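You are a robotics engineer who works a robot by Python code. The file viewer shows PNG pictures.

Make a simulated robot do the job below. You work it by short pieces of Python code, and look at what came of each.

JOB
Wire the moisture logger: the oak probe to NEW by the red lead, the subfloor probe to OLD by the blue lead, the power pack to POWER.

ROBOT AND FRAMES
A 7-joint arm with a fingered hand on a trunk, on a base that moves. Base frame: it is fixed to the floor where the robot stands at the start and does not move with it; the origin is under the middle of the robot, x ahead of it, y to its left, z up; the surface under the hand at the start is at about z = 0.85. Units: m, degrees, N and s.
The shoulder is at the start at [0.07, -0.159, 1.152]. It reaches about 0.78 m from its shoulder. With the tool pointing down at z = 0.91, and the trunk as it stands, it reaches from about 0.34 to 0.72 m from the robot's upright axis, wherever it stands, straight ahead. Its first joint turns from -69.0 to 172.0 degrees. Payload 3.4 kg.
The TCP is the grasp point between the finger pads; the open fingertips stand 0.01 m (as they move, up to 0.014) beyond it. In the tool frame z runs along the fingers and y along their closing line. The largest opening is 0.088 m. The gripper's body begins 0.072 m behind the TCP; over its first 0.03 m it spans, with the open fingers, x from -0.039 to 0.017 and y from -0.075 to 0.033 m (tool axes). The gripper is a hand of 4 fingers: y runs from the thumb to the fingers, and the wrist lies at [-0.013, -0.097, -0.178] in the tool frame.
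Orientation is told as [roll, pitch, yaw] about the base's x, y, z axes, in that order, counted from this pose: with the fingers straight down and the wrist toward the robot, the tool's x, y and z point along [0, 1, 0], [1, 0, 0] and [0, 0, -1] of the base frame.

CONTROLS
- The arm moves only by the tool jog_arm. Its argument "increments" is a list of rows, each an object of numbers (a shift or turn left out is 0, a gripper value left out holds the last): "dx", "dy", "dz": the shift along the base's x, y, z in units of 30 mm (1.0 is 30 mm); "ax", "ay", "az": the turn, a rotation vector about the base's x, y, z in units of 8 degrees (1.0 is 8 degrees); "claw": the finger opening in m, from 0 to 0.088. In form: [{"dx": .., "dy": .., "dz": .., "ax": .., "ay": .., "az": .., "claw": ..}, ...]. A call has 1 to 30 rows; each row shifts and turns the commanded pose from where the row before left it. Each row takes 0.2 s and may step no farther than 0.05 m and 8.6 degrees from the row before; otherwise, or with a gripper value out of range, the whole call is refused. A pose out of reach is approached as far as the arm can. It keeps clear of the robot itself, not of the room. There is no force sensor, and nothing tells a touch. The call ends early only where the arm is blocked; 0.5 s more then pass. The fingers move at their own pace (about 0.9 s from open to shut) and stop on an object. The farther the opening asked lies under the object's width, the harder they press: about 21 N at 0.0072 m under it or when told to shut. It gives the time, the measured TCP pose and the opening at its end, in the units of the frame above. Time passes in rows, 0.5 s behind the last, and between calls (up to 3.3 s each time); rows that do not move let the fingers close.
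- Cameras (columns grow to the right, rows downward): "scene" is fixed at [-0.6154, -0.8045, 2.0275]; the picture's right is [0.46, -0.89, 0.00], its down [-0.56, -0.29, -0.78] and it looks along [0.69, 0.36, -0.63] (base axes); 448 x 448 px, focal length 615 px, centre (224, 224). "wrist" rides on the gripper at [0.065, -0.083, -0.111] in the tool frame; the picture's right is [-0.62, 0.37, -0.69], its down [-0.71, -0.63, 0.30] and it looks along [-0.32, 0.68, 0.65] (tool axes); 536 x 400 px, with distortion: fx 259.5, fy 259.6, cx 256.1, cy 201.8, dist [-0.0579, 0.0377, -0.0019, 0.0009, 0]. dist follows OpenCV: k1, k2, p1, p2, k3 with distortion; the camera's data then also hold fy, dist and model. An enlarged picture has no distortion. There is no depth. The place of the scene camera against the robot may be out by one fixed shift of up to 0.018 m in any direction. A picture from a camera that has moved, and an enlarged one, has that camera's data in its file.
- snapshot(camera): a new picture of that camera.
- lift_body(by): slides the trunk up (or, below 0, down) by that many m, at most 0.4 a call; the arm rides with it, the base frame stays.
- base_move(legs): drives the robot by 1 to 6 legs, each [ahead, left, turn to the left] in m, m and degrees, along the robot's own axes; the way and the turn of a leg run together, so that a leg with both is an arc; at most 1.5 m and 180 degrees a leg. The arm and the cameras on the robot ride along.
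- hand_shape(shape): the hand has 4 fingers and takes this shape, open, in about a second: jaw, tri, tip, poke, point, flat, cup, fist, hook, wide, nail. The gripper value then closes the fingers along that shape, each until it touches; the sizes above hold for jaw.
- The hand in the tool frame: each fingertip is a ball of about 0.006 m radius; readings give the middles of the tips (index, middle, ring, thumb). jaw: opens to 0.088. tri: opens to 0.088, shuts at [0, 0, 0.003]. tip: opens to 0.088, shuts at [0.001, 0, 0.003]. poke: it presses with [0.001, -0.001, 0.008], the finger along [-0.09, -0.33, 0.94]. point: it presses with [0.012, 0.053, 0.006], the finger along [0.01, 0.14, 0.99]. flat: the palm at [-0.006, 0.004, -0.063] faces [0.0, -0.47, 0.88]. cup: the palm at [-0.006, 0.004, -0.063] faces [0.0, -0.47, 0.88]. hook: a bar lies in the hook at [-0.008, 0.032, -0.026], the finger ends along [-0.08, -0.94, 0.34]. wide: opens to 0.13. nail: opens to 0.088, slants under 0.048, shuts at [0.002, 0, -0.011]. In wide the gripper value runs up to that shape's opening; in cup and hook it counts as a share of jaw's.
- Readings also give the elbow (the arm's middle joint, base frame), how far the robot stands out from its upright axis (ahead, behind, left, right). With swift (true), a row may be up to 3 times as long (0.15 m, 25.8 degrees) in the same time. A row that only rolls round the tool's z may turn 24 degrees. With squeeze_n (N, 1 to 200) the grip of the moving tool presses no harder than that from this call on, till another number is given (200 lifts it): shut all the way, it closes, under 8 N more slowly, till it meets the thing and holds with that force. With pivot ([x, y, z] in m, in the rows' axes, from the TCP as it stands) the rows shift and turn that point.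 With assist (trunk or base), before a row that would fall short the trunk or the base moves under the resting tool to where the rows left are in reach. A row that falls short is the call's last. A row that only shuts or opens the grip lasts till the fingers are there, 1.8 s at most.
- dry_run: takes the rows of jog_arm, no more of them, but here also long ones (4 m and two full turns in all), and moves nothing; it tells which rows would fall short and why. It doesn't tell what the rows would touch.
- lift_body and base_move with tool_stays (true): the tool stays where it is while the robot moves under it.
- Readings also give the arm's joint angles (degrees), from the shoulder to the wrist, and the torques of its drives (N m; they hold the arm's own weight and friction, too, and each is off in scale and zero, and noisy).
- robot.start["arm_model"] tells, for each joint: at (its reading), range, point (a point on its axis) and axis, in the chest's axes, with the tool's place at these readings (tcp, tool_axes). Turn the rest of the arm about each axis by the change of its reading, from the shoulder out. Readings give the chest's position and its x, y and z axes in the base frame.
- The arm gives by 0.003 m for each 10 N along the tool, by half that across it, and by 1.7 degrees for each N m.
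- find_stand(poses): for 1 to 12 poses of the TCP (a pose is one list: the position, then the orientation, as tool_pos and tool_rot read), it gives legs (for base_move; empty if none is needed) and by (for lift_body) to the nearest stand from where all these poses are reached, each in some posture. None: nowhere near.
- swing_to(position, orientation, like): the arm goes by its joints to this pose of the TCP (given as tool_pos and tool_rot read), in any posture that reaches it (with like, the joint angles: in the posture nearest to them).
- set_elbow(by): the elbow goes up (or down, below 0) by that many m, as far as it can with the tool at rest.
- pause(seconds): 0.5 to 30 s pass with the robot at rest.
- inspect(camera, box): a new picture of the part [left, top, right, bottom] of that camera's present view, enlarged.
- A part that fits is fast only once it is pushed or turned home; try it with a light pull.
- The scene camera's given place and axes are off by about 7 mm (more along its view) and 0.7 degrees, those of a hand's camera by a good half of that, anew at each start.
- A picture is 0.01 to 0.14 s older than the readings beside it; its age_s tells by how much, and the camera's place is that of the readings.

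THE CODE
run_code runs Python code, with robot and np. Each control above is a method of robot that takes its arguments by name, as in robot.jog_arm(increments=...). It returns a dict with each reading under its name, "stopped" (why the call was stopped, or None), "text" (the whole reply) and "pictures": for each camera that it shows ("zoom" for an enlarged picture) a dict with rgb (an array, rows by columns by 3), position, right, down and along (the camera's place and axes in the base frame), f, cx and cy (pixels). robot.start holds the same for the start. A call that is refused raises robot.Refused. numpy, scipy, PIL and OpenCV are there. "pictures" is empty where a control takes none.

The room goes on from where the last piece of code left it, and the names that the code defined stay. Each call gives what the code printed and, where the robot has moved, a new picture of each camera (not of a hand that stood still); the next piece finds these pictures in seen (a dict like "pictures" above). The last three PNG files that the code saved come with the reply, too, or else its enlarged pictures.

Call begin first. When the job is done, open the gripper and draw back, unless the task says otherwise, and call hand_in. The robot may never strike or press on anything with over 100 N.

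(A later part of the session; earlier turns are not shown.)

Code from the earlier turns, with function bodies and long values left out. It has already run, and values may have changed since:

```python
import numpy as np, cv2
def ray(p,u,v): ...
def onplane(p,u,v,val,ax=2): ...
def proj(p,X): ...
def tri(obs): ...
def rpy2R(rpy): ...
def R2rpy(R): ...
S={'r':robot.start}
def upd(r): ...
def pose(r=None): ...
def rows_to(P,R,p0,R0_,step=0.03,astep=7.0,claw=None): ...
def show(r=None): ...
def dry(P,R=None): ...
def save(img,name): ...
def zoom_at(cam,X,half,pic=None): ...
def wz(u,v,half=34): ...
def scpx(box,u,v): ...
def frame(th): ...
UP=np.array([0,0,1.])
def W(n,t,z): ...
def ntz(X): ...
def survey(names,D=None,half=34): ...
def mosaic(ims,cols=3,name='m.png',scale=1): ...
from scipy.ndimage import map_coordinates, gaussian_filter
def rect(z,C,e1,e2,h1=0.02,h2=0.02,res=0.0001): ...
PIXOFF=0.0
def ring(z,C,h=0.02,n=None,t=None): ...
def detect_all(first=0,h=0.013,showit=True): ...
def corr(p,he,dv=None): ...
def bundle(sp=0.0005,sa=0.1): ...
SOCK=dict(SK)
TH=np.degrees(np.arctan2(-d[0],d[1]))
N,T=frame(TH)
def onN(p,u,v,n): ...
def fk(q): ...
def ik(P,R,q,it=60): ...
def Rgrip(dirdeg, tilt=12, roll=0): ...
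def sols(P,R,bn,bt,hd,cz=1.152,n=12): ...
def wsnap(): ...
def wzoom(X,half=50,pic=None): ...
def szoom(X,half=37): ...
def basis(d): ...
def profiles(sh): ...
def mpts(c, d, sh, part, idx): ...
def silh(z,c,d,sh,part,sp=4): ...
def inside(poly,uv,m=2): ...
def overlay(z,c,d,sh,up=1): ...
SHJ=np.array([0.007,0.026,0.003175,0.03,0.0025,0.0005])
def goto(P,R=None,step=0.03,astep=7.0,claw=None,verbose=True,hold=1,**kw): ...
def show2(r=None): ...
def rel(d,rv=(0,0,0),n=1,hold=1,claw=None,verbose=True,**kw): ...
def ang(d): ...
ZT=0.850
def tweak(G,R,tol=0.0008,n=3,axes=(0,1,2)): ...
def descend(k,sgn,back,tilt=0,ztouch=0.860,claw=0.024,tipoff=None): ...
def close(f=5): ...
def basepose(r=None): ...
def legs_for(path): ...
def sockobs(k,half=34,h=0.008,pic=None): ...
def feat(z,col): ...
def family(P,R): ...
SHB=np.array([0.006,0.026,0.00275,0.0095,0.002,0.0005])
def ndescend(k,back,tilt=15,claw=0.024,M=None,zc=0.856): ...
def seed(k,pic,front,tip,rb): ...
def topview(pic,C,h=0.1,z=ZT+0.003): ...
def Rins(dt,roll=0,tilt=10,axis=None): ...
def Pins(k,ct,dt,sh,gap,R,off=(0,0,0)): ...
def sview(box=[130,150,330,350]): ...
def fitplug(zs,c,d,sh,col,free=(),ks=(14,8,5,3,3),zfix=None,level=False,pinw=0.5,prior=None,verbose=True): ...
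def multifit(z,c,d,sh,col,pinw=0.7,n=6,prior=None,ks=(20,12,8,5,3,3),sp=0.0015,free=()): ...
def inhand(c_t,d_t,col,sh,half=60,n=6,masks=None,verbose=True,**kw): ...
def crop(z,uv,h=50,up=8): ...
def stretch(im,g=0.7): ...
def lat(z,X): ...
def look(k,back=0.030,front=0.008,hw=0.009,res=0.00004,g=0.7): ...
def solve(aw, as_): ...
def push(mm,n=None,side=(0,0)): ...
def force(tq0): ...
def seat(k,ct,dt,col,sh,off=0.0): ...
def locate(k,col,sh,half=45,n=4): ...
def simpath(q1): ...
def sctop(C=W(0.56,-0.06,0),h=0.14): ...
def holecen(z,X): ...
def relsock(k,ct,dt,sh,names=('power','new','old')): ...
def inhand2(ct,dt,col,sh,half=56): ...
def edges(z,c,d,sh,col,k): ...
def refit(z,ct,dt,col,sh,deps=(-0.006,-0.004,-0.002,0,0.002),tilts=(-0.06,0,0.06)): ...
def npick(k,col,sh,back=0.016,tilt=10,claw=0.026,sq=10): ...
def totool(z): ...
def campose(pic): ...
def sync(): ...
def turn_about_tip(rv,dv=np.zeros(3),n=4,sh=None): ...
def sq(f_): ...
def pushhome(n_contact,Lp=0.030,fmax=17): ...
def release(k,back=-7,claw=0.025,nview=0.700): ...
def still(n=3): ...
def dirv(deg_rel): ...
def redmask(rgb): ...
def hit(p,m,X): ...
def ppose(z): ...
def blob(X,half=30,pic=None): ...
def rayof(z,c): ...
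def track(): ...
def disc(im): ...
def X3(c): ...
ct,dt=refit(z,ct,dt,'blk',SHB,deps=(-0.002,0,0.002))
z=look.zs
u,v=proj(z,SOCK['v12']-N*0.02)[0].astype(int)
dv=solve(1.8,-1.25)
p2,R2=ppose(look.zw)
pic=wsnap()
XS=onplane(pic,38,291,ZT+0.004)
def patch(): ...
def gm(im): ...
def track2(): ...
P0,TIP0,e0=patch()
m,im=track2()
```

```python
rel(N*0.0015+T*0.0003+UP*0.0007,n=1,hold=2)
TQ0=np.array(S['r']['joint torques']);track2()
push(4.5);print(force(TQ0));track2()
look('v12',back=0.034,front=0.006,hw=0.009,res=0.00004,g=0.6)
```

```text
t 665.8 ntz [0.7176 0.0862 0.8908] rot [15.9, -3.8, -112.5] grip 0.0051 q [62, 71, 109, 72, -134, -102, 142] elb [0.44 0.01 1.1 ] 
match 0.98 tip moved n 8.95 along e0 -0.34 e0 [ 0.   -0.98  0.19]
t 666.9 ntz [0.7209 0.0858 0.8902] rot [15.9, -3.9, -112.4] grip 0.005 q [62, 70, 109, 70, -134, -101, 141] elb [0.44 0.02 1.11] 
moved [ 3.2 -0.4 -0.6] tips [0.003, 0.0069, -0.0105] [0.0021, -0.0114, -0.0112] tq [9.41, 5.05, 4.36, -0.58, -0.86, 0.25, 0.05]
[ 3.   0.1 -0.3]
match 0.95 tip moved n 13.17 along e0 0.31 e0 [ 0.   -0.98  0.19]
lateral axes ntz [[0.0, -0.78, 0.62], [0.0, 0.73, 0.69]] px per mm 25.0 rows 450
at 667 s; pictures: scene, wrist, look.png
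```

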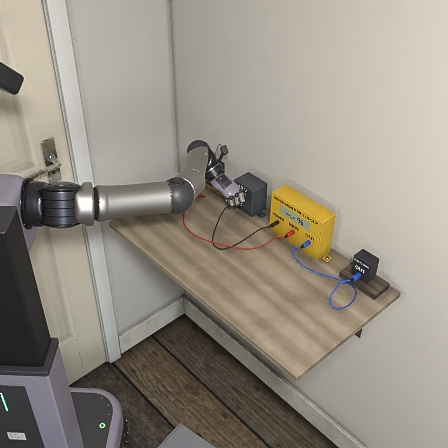

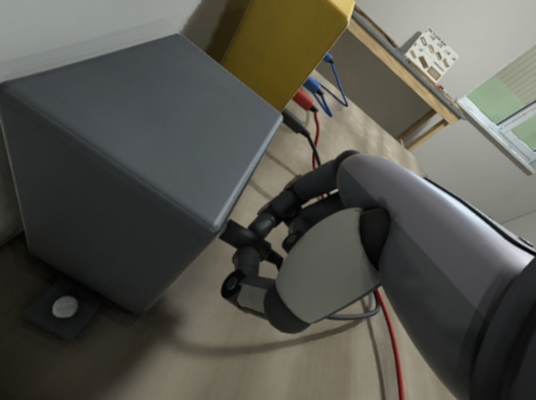

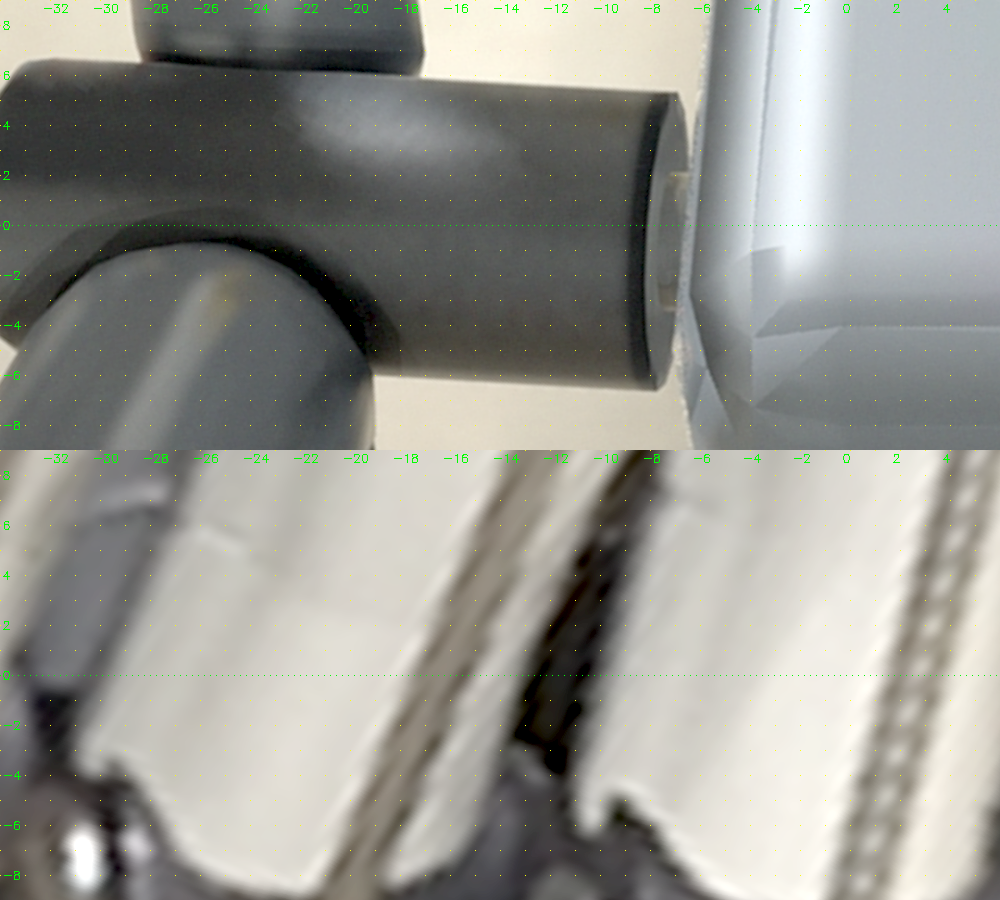

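```python
push(1.5,side=(0.7,-0.2));print(force(TQ0))
sq(14);print(force(TQ0))
push(3);print(force(TQ0));track2()
look('v12',back=0.034,front=0.006,hw=0.009,res=0.00004,g=0.6)
```

```text
t 668.1 ntz [0.7196 0.0868 0.8907] rot [16.0, -3.8, -112.3] grip 0.005 q [60, 70, 112, 70, -136, -102, 140] elb [0.43 0.02 1.1 ] 
moved [-1.2  1.   0.5] tips [0.003, 0.0069, -0.0105] [0.0021, -0.0114, -0.0112] tq [8.89, 4.77, 4.53, -0.58, -0.97, 0.28, 0.04]
[ 3.4  0.  -0.1]
sq 14 [0.0035, 0.0072, -0.0109] [0.0024, -0.01, -0.0125]
[2.8 1.3 0.2]
t 669.7 ntz [0.7238 0.0864 0.8899] rot [15.9, -3.9, -112.4] grip 0.0054 q [60, 69, 112, 69, -136, -102, 140] elb [0.44 0.02 1.1 ] 
moved [ 1.7  0.3 -1.2] tips [0.003, 0.0073, -0.0096] [0.0006, -0.0108, -0.0122] tq [9.86, 5.11, 4.67, -0.32, -1.09, 0.74, 0.1]
[ 5.5  1.  -0.2]
match 0.91 tip moved n 16.08 along e0 -0.07 e0 [ 0.   -0.98  0.19]
lateral axes ntz [[-0.0, -0.77, 0.63], [0.0, 0.73, 0.69]] px per mm 25.0 rows 450
at 670 s; pictures: scene, wrist, look.png
```

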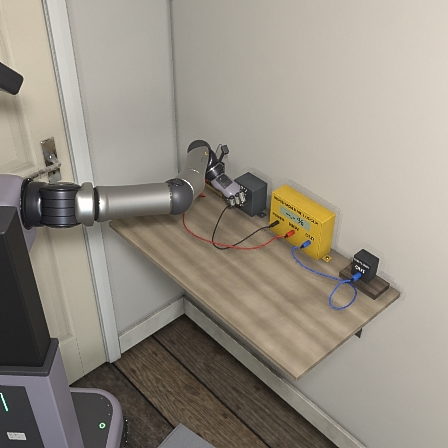

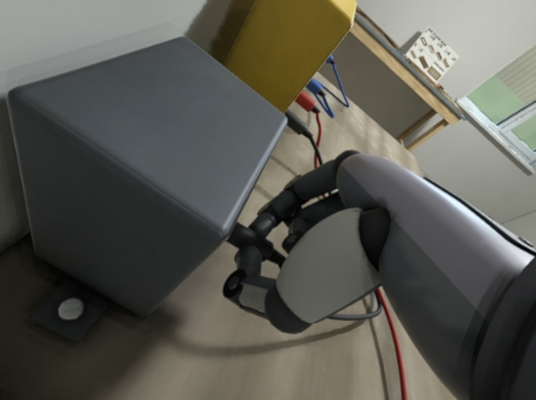

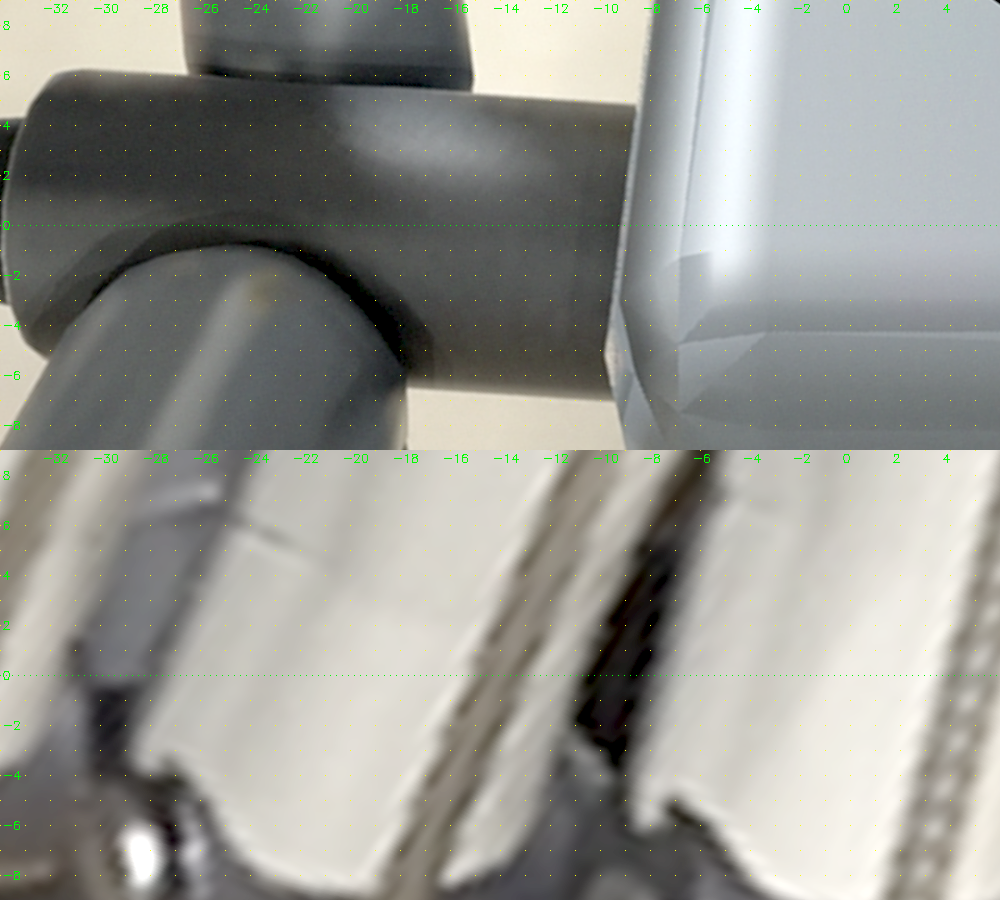

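```python
push(3,side=(0.6,-0.4));print(force(TQ0));track2()
push(3);print(force(TQ0));track2()
look('v12',back=0.034,front=0.006,hw=0.009,res=0.00004,g=0.6)
```

```text
t 670.6 ntz [0.7243 0.0867 0.892 ] rot [16.0, -3.9, -112.4] grip 0.0054 q [61, 69, 112, 68, -136, -102, 139] elb [0.43 0.02 1.1 ] 
moved [0.4 0.3 2.1] tips [0.003, 0.0073, -0.0096] [0.0026, -0.0105, -0.0116] tq [10.71, 4.71, 4.99, -0.59, -1.36, 1.15, 0.14]
[ 8.1  1.2 -0.3]
match 0.91 tip moved n 16.83 along e0 -0.74 e0 [ 0.   -0.98  0.19]
t 671.5 ntz [0.7248 0.0866 0.891 ] rot [16.1, -4.0, -112.3] grip 0.0054 q [61, 68, 112, 67, -136, -101, 139] elb [0.44 0.03 1.1 ] 
moved [ 0.5 -0.  -1. ] tips [0.003, 0.0073, -0.0096] [0.0004, -0.0112, -0.0125] tq [11.63, 5.61, 5.19, -0.92, -2.12, 1.89, 0.26]
[13.5  0.5 -0.2]
match 0.9 tip moved n 19.1 along e0 0.16 e0 [ 0.   -0.98  0.19]
lateral axes ntz [[-0.0, -0.79, 0.62], [0.0, 0.73, 0.69]] px per mm 25.0 rows 450
at 672 s; pictures: scene, wrist, look.png
```

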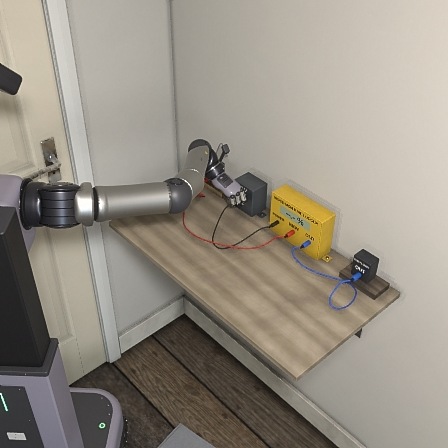

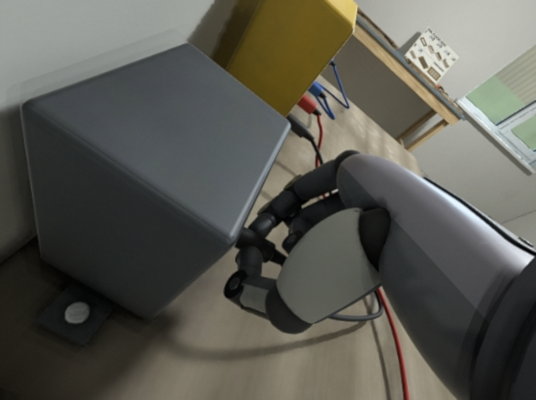

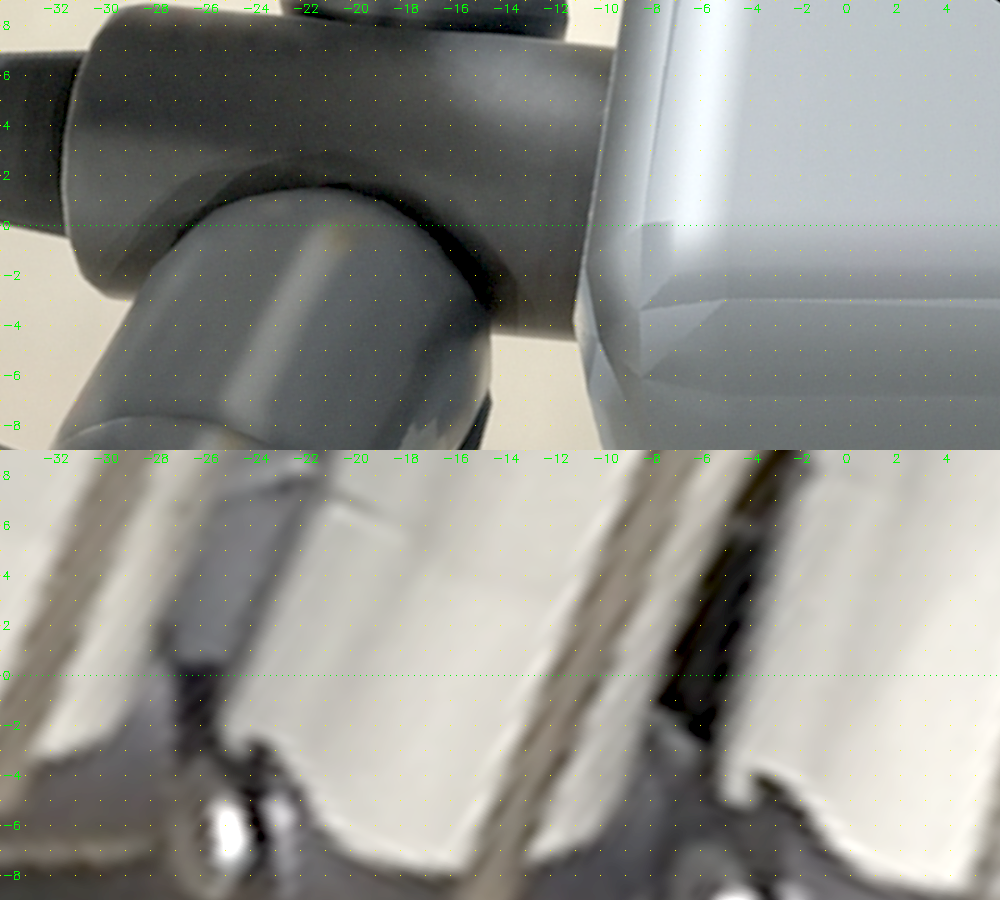

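```python
push(1.0,side=(0.8,-1.2));print(force(TQ0));track2()
push(1.5);print(force(TQ0));track2()
look('v12',back=0.034,front=0.006,hw=0.009,res=0.00004,g=0.6)
```

```text
t 672.5 ntz [0.7296 0.0888 0.8886] rot [16.2, -4.0, -112.4] grip 0.0051 q [61, 68, 112, 66, -137, -101, 139] elb [0.44 0.03 1.1 ] 
moved [ 4.8  2.1 -2.4] tips [0.003, 0.0073, -0.0096] [0.0024, -0.0106, -0.0119] tq [11.06, 5.31, 5.04, -0.98, -1.51, 1.11, 0.14]
[8.6 0.3 0. ]
match 0.91 tip moved n 22.28 along e0 -2.19 e0 [ 0.   -0.98  0.19]
t 673.1 ntz [0.7301 0.0887 0.8889] rot [16.0, -3.9, -112.2] grip 0.0051 q [62, 68, 112, 65, -137, -100, 138] elb [0.44 0.03 1.1 ] 
moved [ 0.6 -0.1  0.3] tips [0.003, 0.0073, -0.0096] [0.0024, -0.0106, -0.0119] tq [11.28, 5.56, 4.89, -1.21, -1.7, 1.33, 0.16]
[10.2 -0.2 -0.6]
match 0.91 tip moved n 22.93 along e0 -2.11 e0 [ 0.   -0.98  0.19]
lateral axes ntz [[0.0, -0.77, 0.63], [0.0, 0.73, 0.69]] px per mm 25.0 rows 450
at 673 s; pictures: scene, wrist, look.png
```

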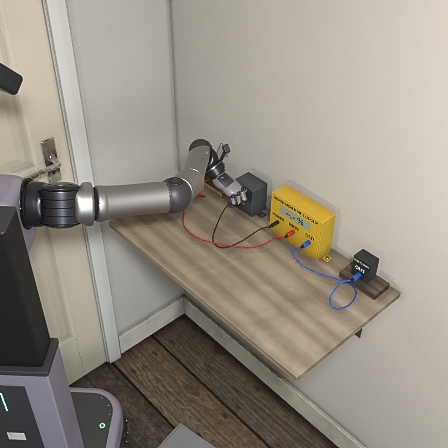

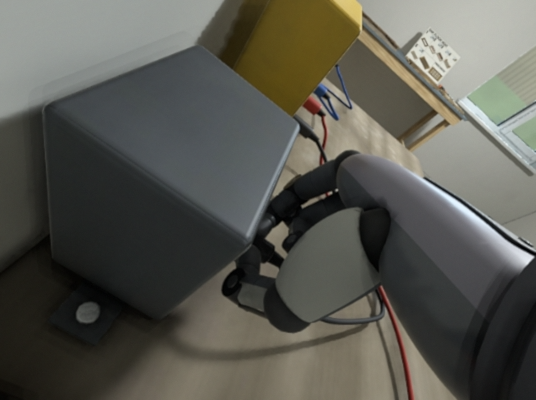

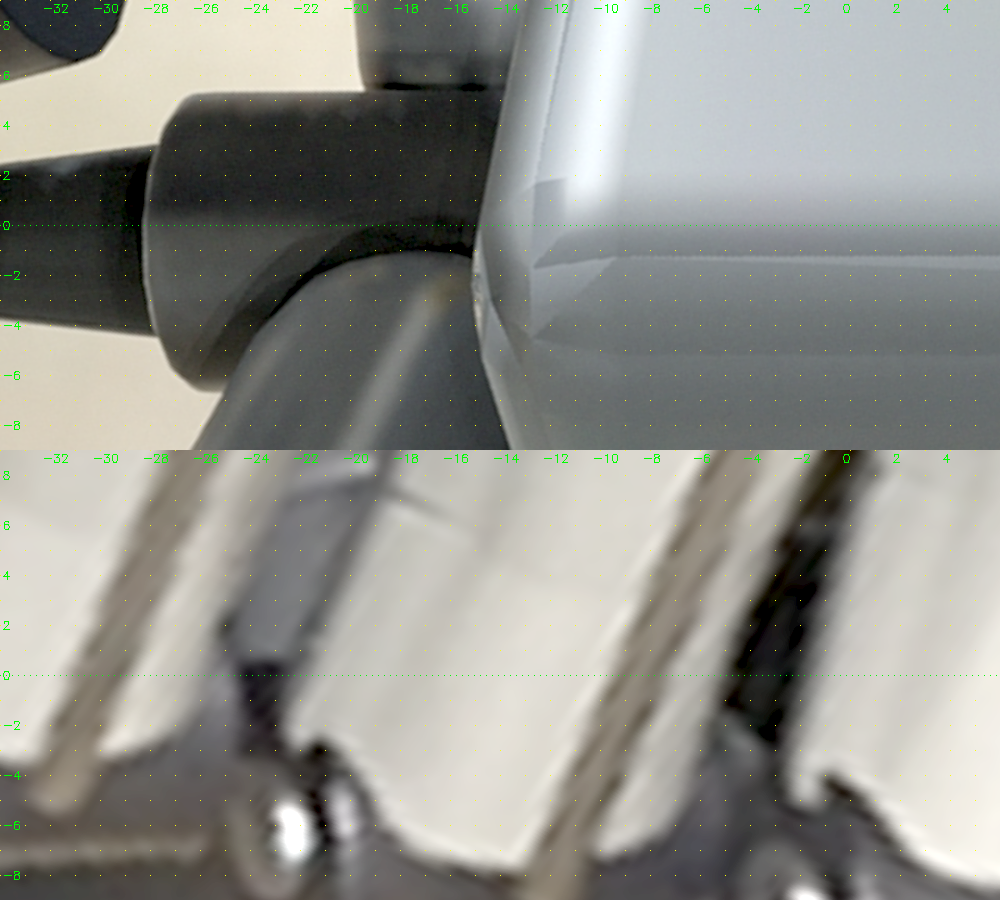

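```python
push(1.5);print(force(TQ0));track2()
push(-5,n=3);print(force(TQ0));track2()
for i in range(4):
    push(-1.5);F=force(TQ0);print(F);track2()
    if F[0]<-2.5: break
look('v12',back=0.034,front=0.006,hw=0.009,res=0.00004,g=0.6)
```

```text
t 673.8 ntz [0.7327 0.0884 0.8898] rot [16.0, -3.9, -112.2] grip 0.0051 q [62, 67, 112, 65, -137, -100, 138] elb [0.44 0.03 1.1 ] 
moved [ 2.5 -0.3  0.9] tips [0.003, 0.0073, -0.0096] [0.0024, -0.0106, -0.0119] tq [11.44, 5.6, 5.35, -1.28, -1.87, 1.77, 0.2]
[12.6  0.2 -0.9]
match 0.9 tip moved n 23.5 along e0 -2.1 e0 [ 0.   -0.98  0.19]
t 674.9 ntz [0.7295 0.0883 0.8894] rot [16.1, -3.8, -112.3] grip 0.0051 q [61, 68, 112, 66, -137, -101, 139] elb [0.44 0.03 1.1 ] 
moved [-3.2 -0.1 -0.4] tips [0.003, 0.0073, -0.0096] [0.0026, -0.0109, -0.0108] tq [8.73, 5.29, 4.07, -0.03, -0.54, 0.44, 0.06]
[ 2.9  1.  -1.8]
match 0.91 tip moved n 22.04 along e0 -2.29 e0 [ 0.   -0.98  0.19]
t 675.6 ntz [0.7289 0.0881 0.8895] rot [16.0, -3.9, -112.3] grip 0.0051 q [61, 68, 112, 67, -136, -101, 139] elb [0.44 0.03 1.1 ] 
moved [-0.7 -0.2  0.1] tips [0.003, 0.0073, -0.0096] [0.0026, -0.0109, -0.0108] tq [8.45, 4.37, 4.03, 0.22, -0.15, 0.07, -0.03]
[ 0.1  1.6 -1.5]
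match 0.91 tip moved n 21.46 along e0 -2.48 e0 [ 0.   -0.98  0.19]
t 676.8 ntz [0.7283 0.089  0.8885] rot [15.9, -3.9, -112.3] grip 0.0055 q [61, 68, 112, 67, -136, -101, 139] elb [0.44 0.02 1.1 ] 
moved [-0.5  0.9 -1. ] tips [0.003, 0.0073, -0.0096] [0.003, -0.0126, -0.0107] tq [8.7, 4.58, 3.92, 0.54, 0.02, -0.42, -0.06]
[-2.9  1.8  0.2]
match 0.92 tip moved n 20.59 along e0 -2.7 e0 [ 0.   -0.98  0.19]
lateral axes ntz [[-0.0, -0.77, 0.64], [0.0, 0.73, 0.69]] px per mm 25.0 rows 450
at 677 s; pictures: scene, wrist, look.png
```

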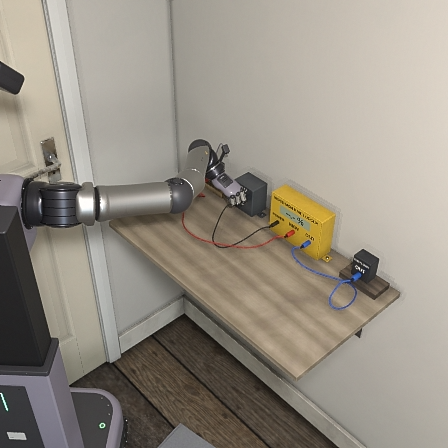

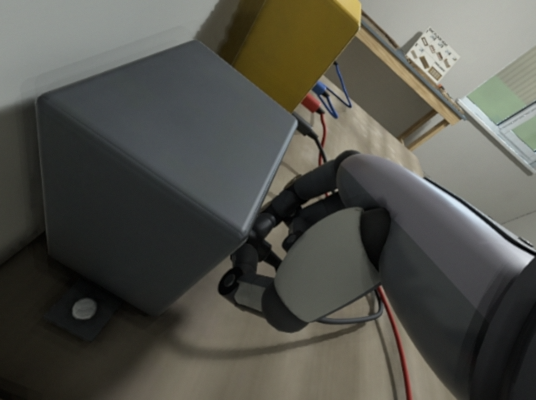

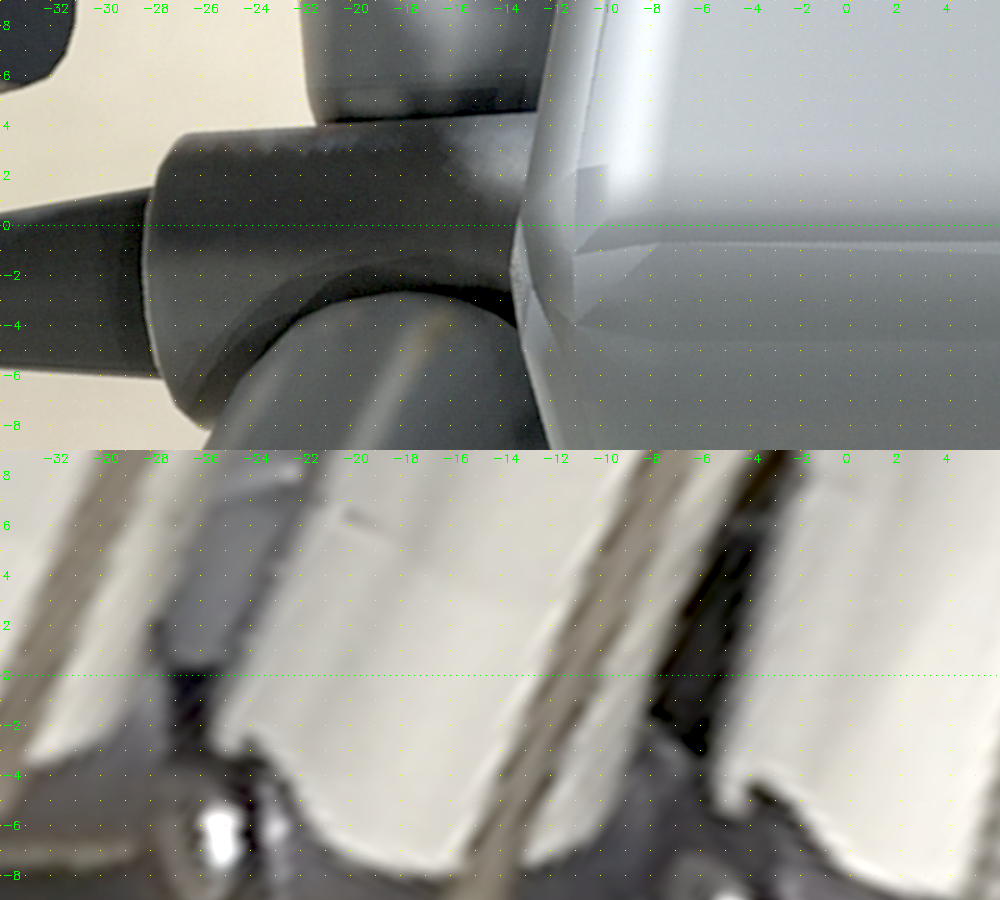

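```python
push(6.5,n=4,side=(-0.8,0.4));print(force(TQ0));track2()
push(-3,n=2);print(force(TQ0))
rel([0,0,0],claw=0.022,hold=4)
rel(UP*0.02-N*0.004,n=4,verbose=False)
rel(UP*0.012+N*(0.702-pose()[0]@N),n=4)
look('v12',back=0.036,front=0.008,hw=0.01,res=0.00005,g=0.8)
```

```text
t 678.7 ntz [0.7312 0.0884 0.89  ] rot [16.0, -3.9, -112.3] grip 0.0048 q [62, 68, 111, 65, -137, -101, 138] elb [0.44 0.03 1.1 ] 
moved [ 2.9 -0.6  1.5] tips [0.003, 0.0073, -0.0096] [0.0014, -0.0123, -0.0107] tq [9.92, 4.56, 4.19, -0.5, -1.06, 0.84, 0.07]
[ 6.2  0.6 -1.5]
match 0.89 tip moved n 23.88 along e0 -1.77 e0 [ 0.   -0.98  0.19]
t 679.5 ntz [0.7309 0.0884 0.8903] rot [16.0, -3.9, -112.3] grip 0.0048 q [62, 68, 111, 66, -136, -101, 139] elb [0.44 0.03 1.1 ] 
moved [-0.3 -0.   0.3] tips [0.003, 0.0073, -0.0096] [0.0018, -0.012, -0.0112] tq [8.59, 4.64, 3.78, -0.11, -0.1, -0.21, -0.06]
[-1.   0.8 -1.5]
t 681.5 ntz [0.7298 0.0887 0.8905] rot [15.9, -3.9, -112.3] grip 0.0224 q [62, 68, 111, 66, -136, -101, 139] elb [0.44 0.03 1.1 ] 
t 684.0 ntz [0.7027 0.0881 0.9213] rot [16.0, -3.9, -112.2] grip 0.0224 q [63, 75, 111, 79, -133, -107, 142] elb [0.43 0.   1.12] 
lateral axes ntz [[0.0, -0.85, 0.53], [0.0, 0.73, 0.69]] px per mm 20.0 rows 400
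at 684 s; pictures: scene, wrist, look.png
```

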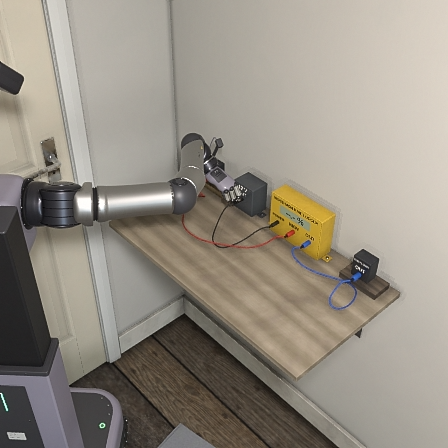

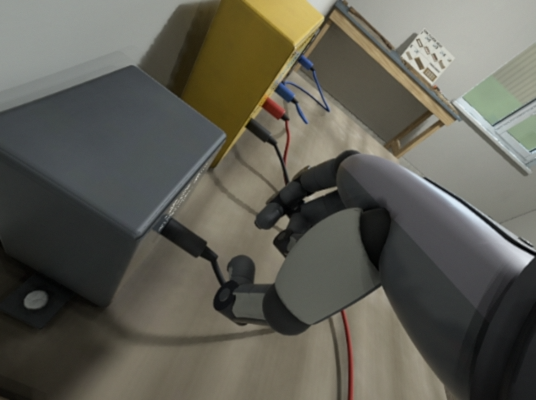

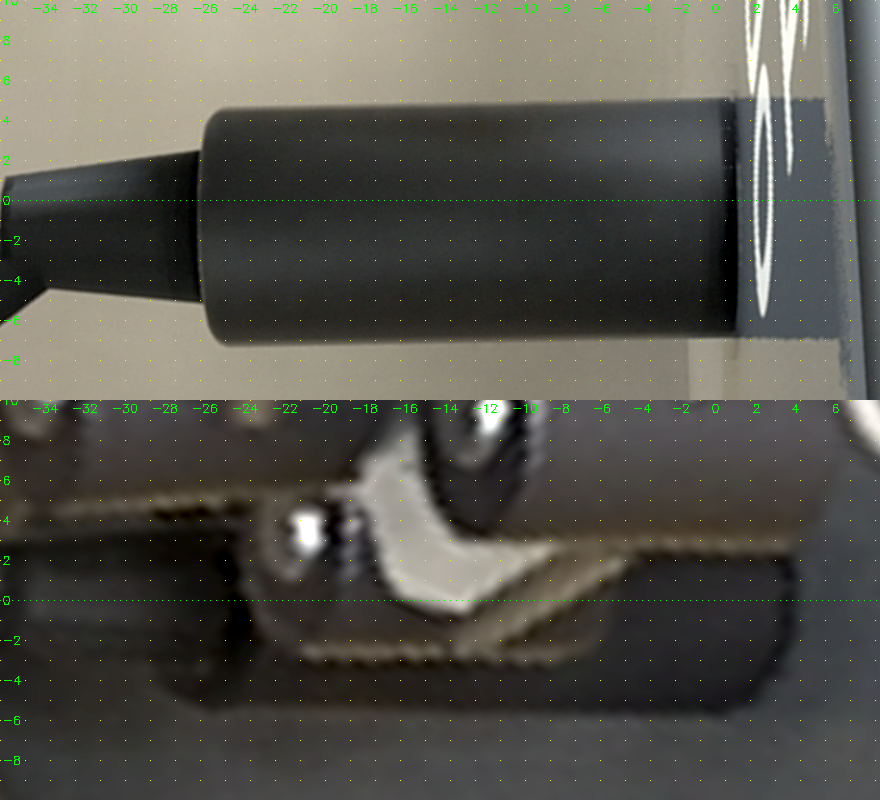

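```python
p,R=pose()
goto(W(0.685,0.07,0.95),Rgrip(TH+8,15,0),step=0.015)
goto(W(0.60,0.0,1.03),Rgrip(TH+25,15,0),step=0.025)
goto(W(0.50,-0.05,1.06),Rgrip(TH+35,15,0),step=0.025,claw=0.08,hold=3)
ims=[]
for k in ['oak','v12','power','new','old','sub']:
    z=szoom(SOCK[k]-N*0.012);u,v=proj(z,SOCK[k]-N*0.012)[0].astype(int)
    ims.append(stretch(cv2.resize(z['rgb'][max(v-80,0):v+70,max(u-75,0):u+75],(450,450),interpolation=cv2.INTER_CUBIC),0.75))
mosaic(ims,3)
save(cv2.resize(sview([165,135,405,335]),None,fx=2,fy=2,interpolation=cv2.INTER_CUBIC),'s.png')
```

```text
t 685.1 ntz [0.682  0.07   0.9528] rot [15.0, 0.1, -101.8] grip 0.0224 q [64, 88, 112, 93, -128, -101, 136] elb [ 0.41 -0.05  1.14] 
t 686.9 ntz [ 0.6012 -0.0012  1.0283] rot [15.0, -0.2, -84.7] grip 0.0224 q [67, 120, 113, 120, -119, -90, 120] elb [ 0.29 -0.13  1.21] 
t 689.2 ntz [ 0.5012 -0.0499  1.0572] rot [14.8, 0.0, -75.1] grip 0.0789 q [84, 146, 109, 138, -113, -85, 98] elb [ 0.15 -0.16  1.18]
at 689 s; pictures: scene, wrist, m.png, s.png
```

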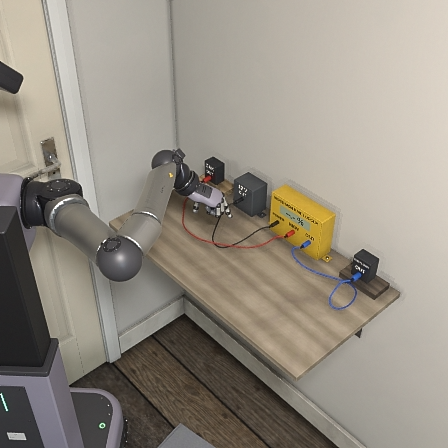

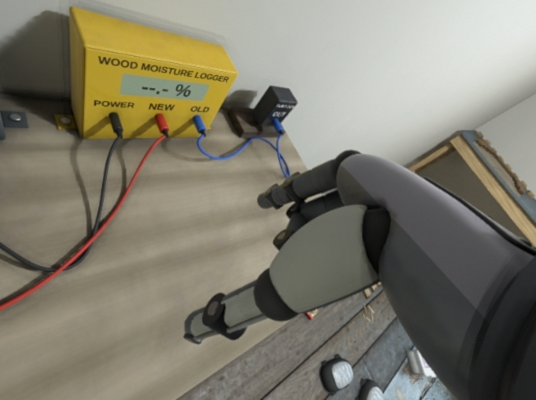

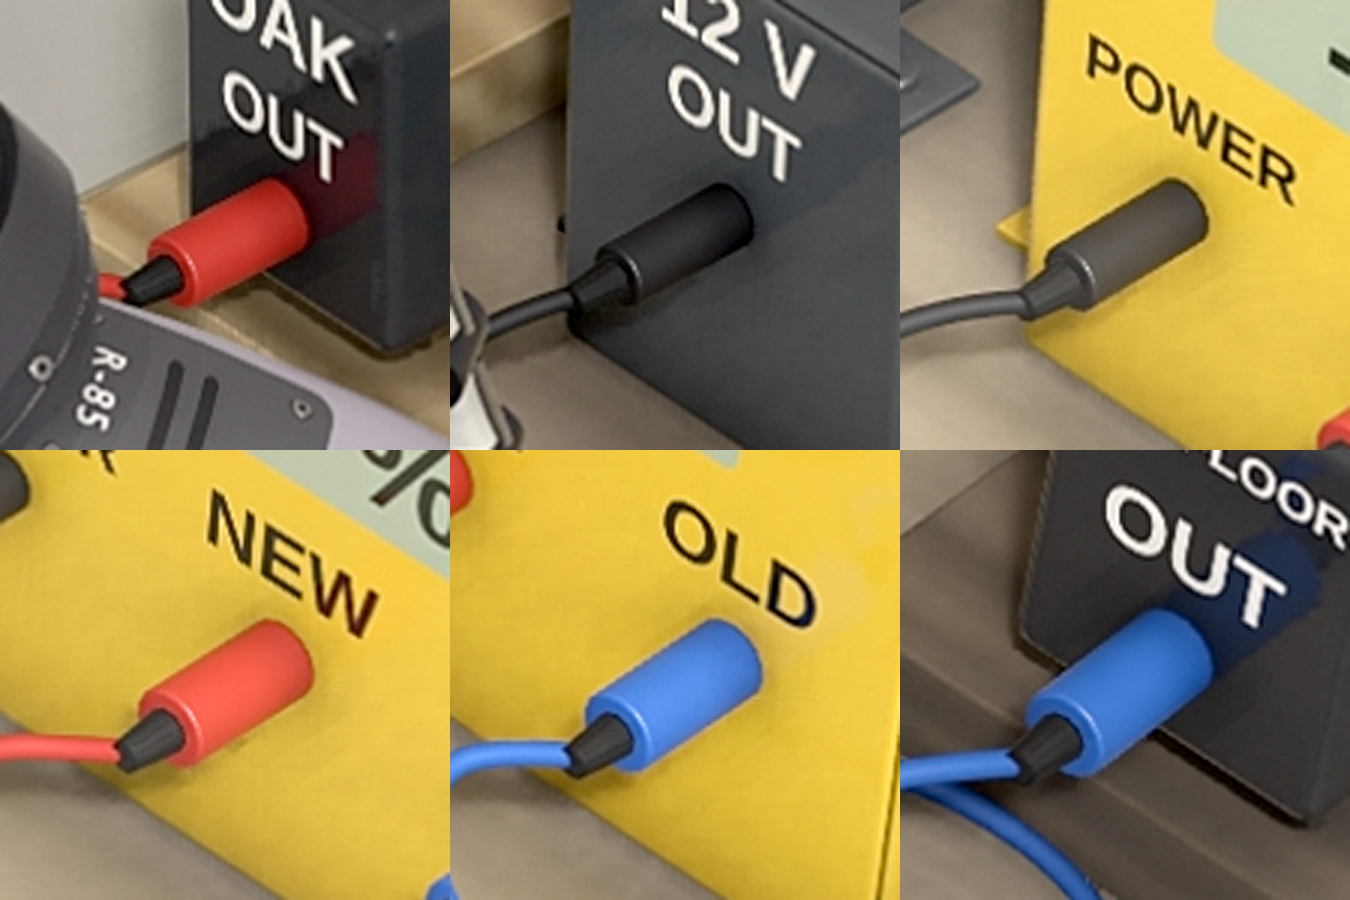

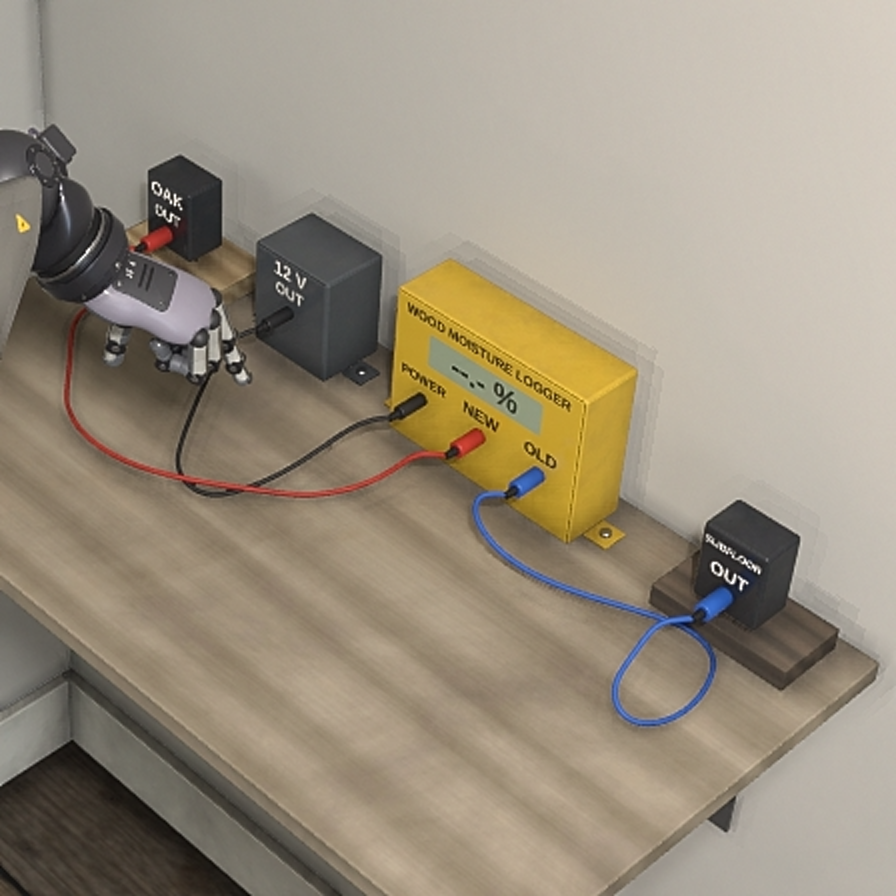

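```python
upd(robot.pause(seconds=5))
ims=[]
for k in ['oak','v12','power','new','old','sub']:
    sh=SHB if k in('v12','power') else SHJ
    z=szoom(SOCK[k]-N*0.012);u,v=proj(z,SOCK[k]-N*0.012)[0].astype(int)
    z2=dict(z);z2['rgb']=stretch(z['rgb'],0.75);o=cv2.resize(z2['rgb'],None,fx=4,fy=4,interpolation=cv2.INTER_CUBIC)
    for a,b in silh(z,SOCK[k],N,sh,'body',2)[1]: cv2.circle(o,(int(round((a-PIXOFF+0.5)*4-0.5)),int(round((b-PIXOFF+0.5)*4-0.5))),1,(0,255,0),-1)
    ims.append(o[(v-50)*4:(v+50)*4,(u-55)*4:(u+55)*4])
mosaic(ims,3);show2();print(S['r']['grip_width'])
```

```text
t 694.2 ntz [ 0.5013 -0.0498  1.0572] rot [14.8, 0.0, -75.1] grip 0.0789 q [84, 146, 109, 138, -113, -85, 98] elb [ 0.15 -0.16  1.18] 
0.0789
at 694 s; pictures: scene, wrist, m.png
```

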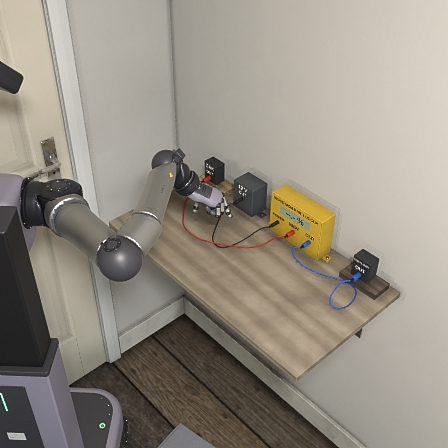

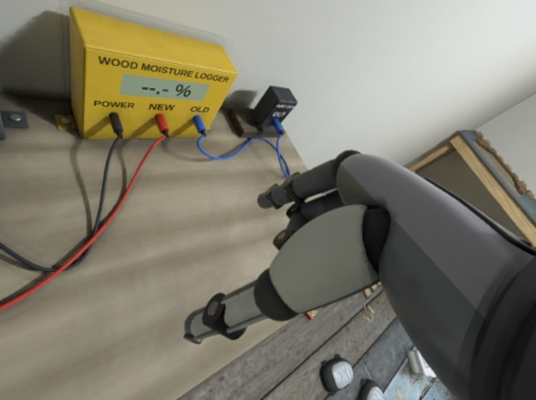

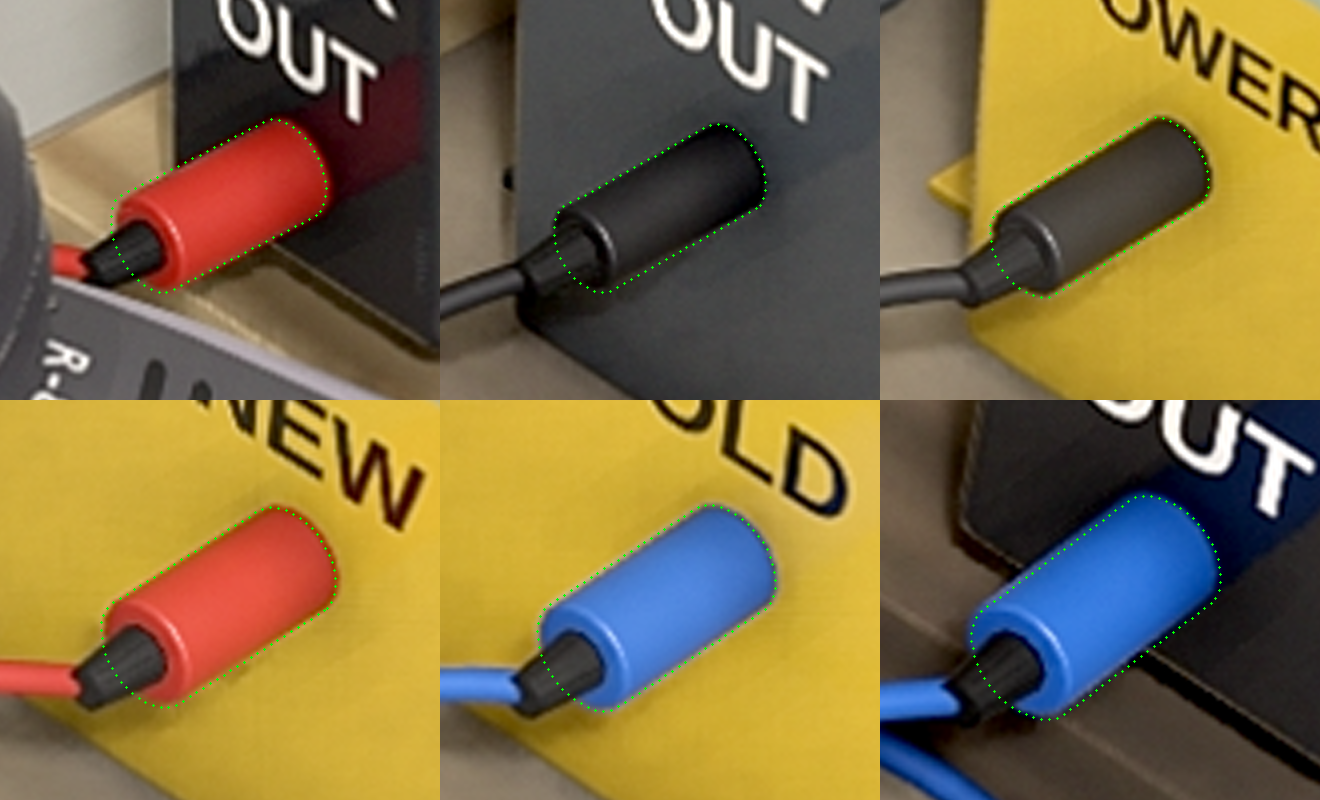

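Request:
hand_in()

```text
Handed in.
```

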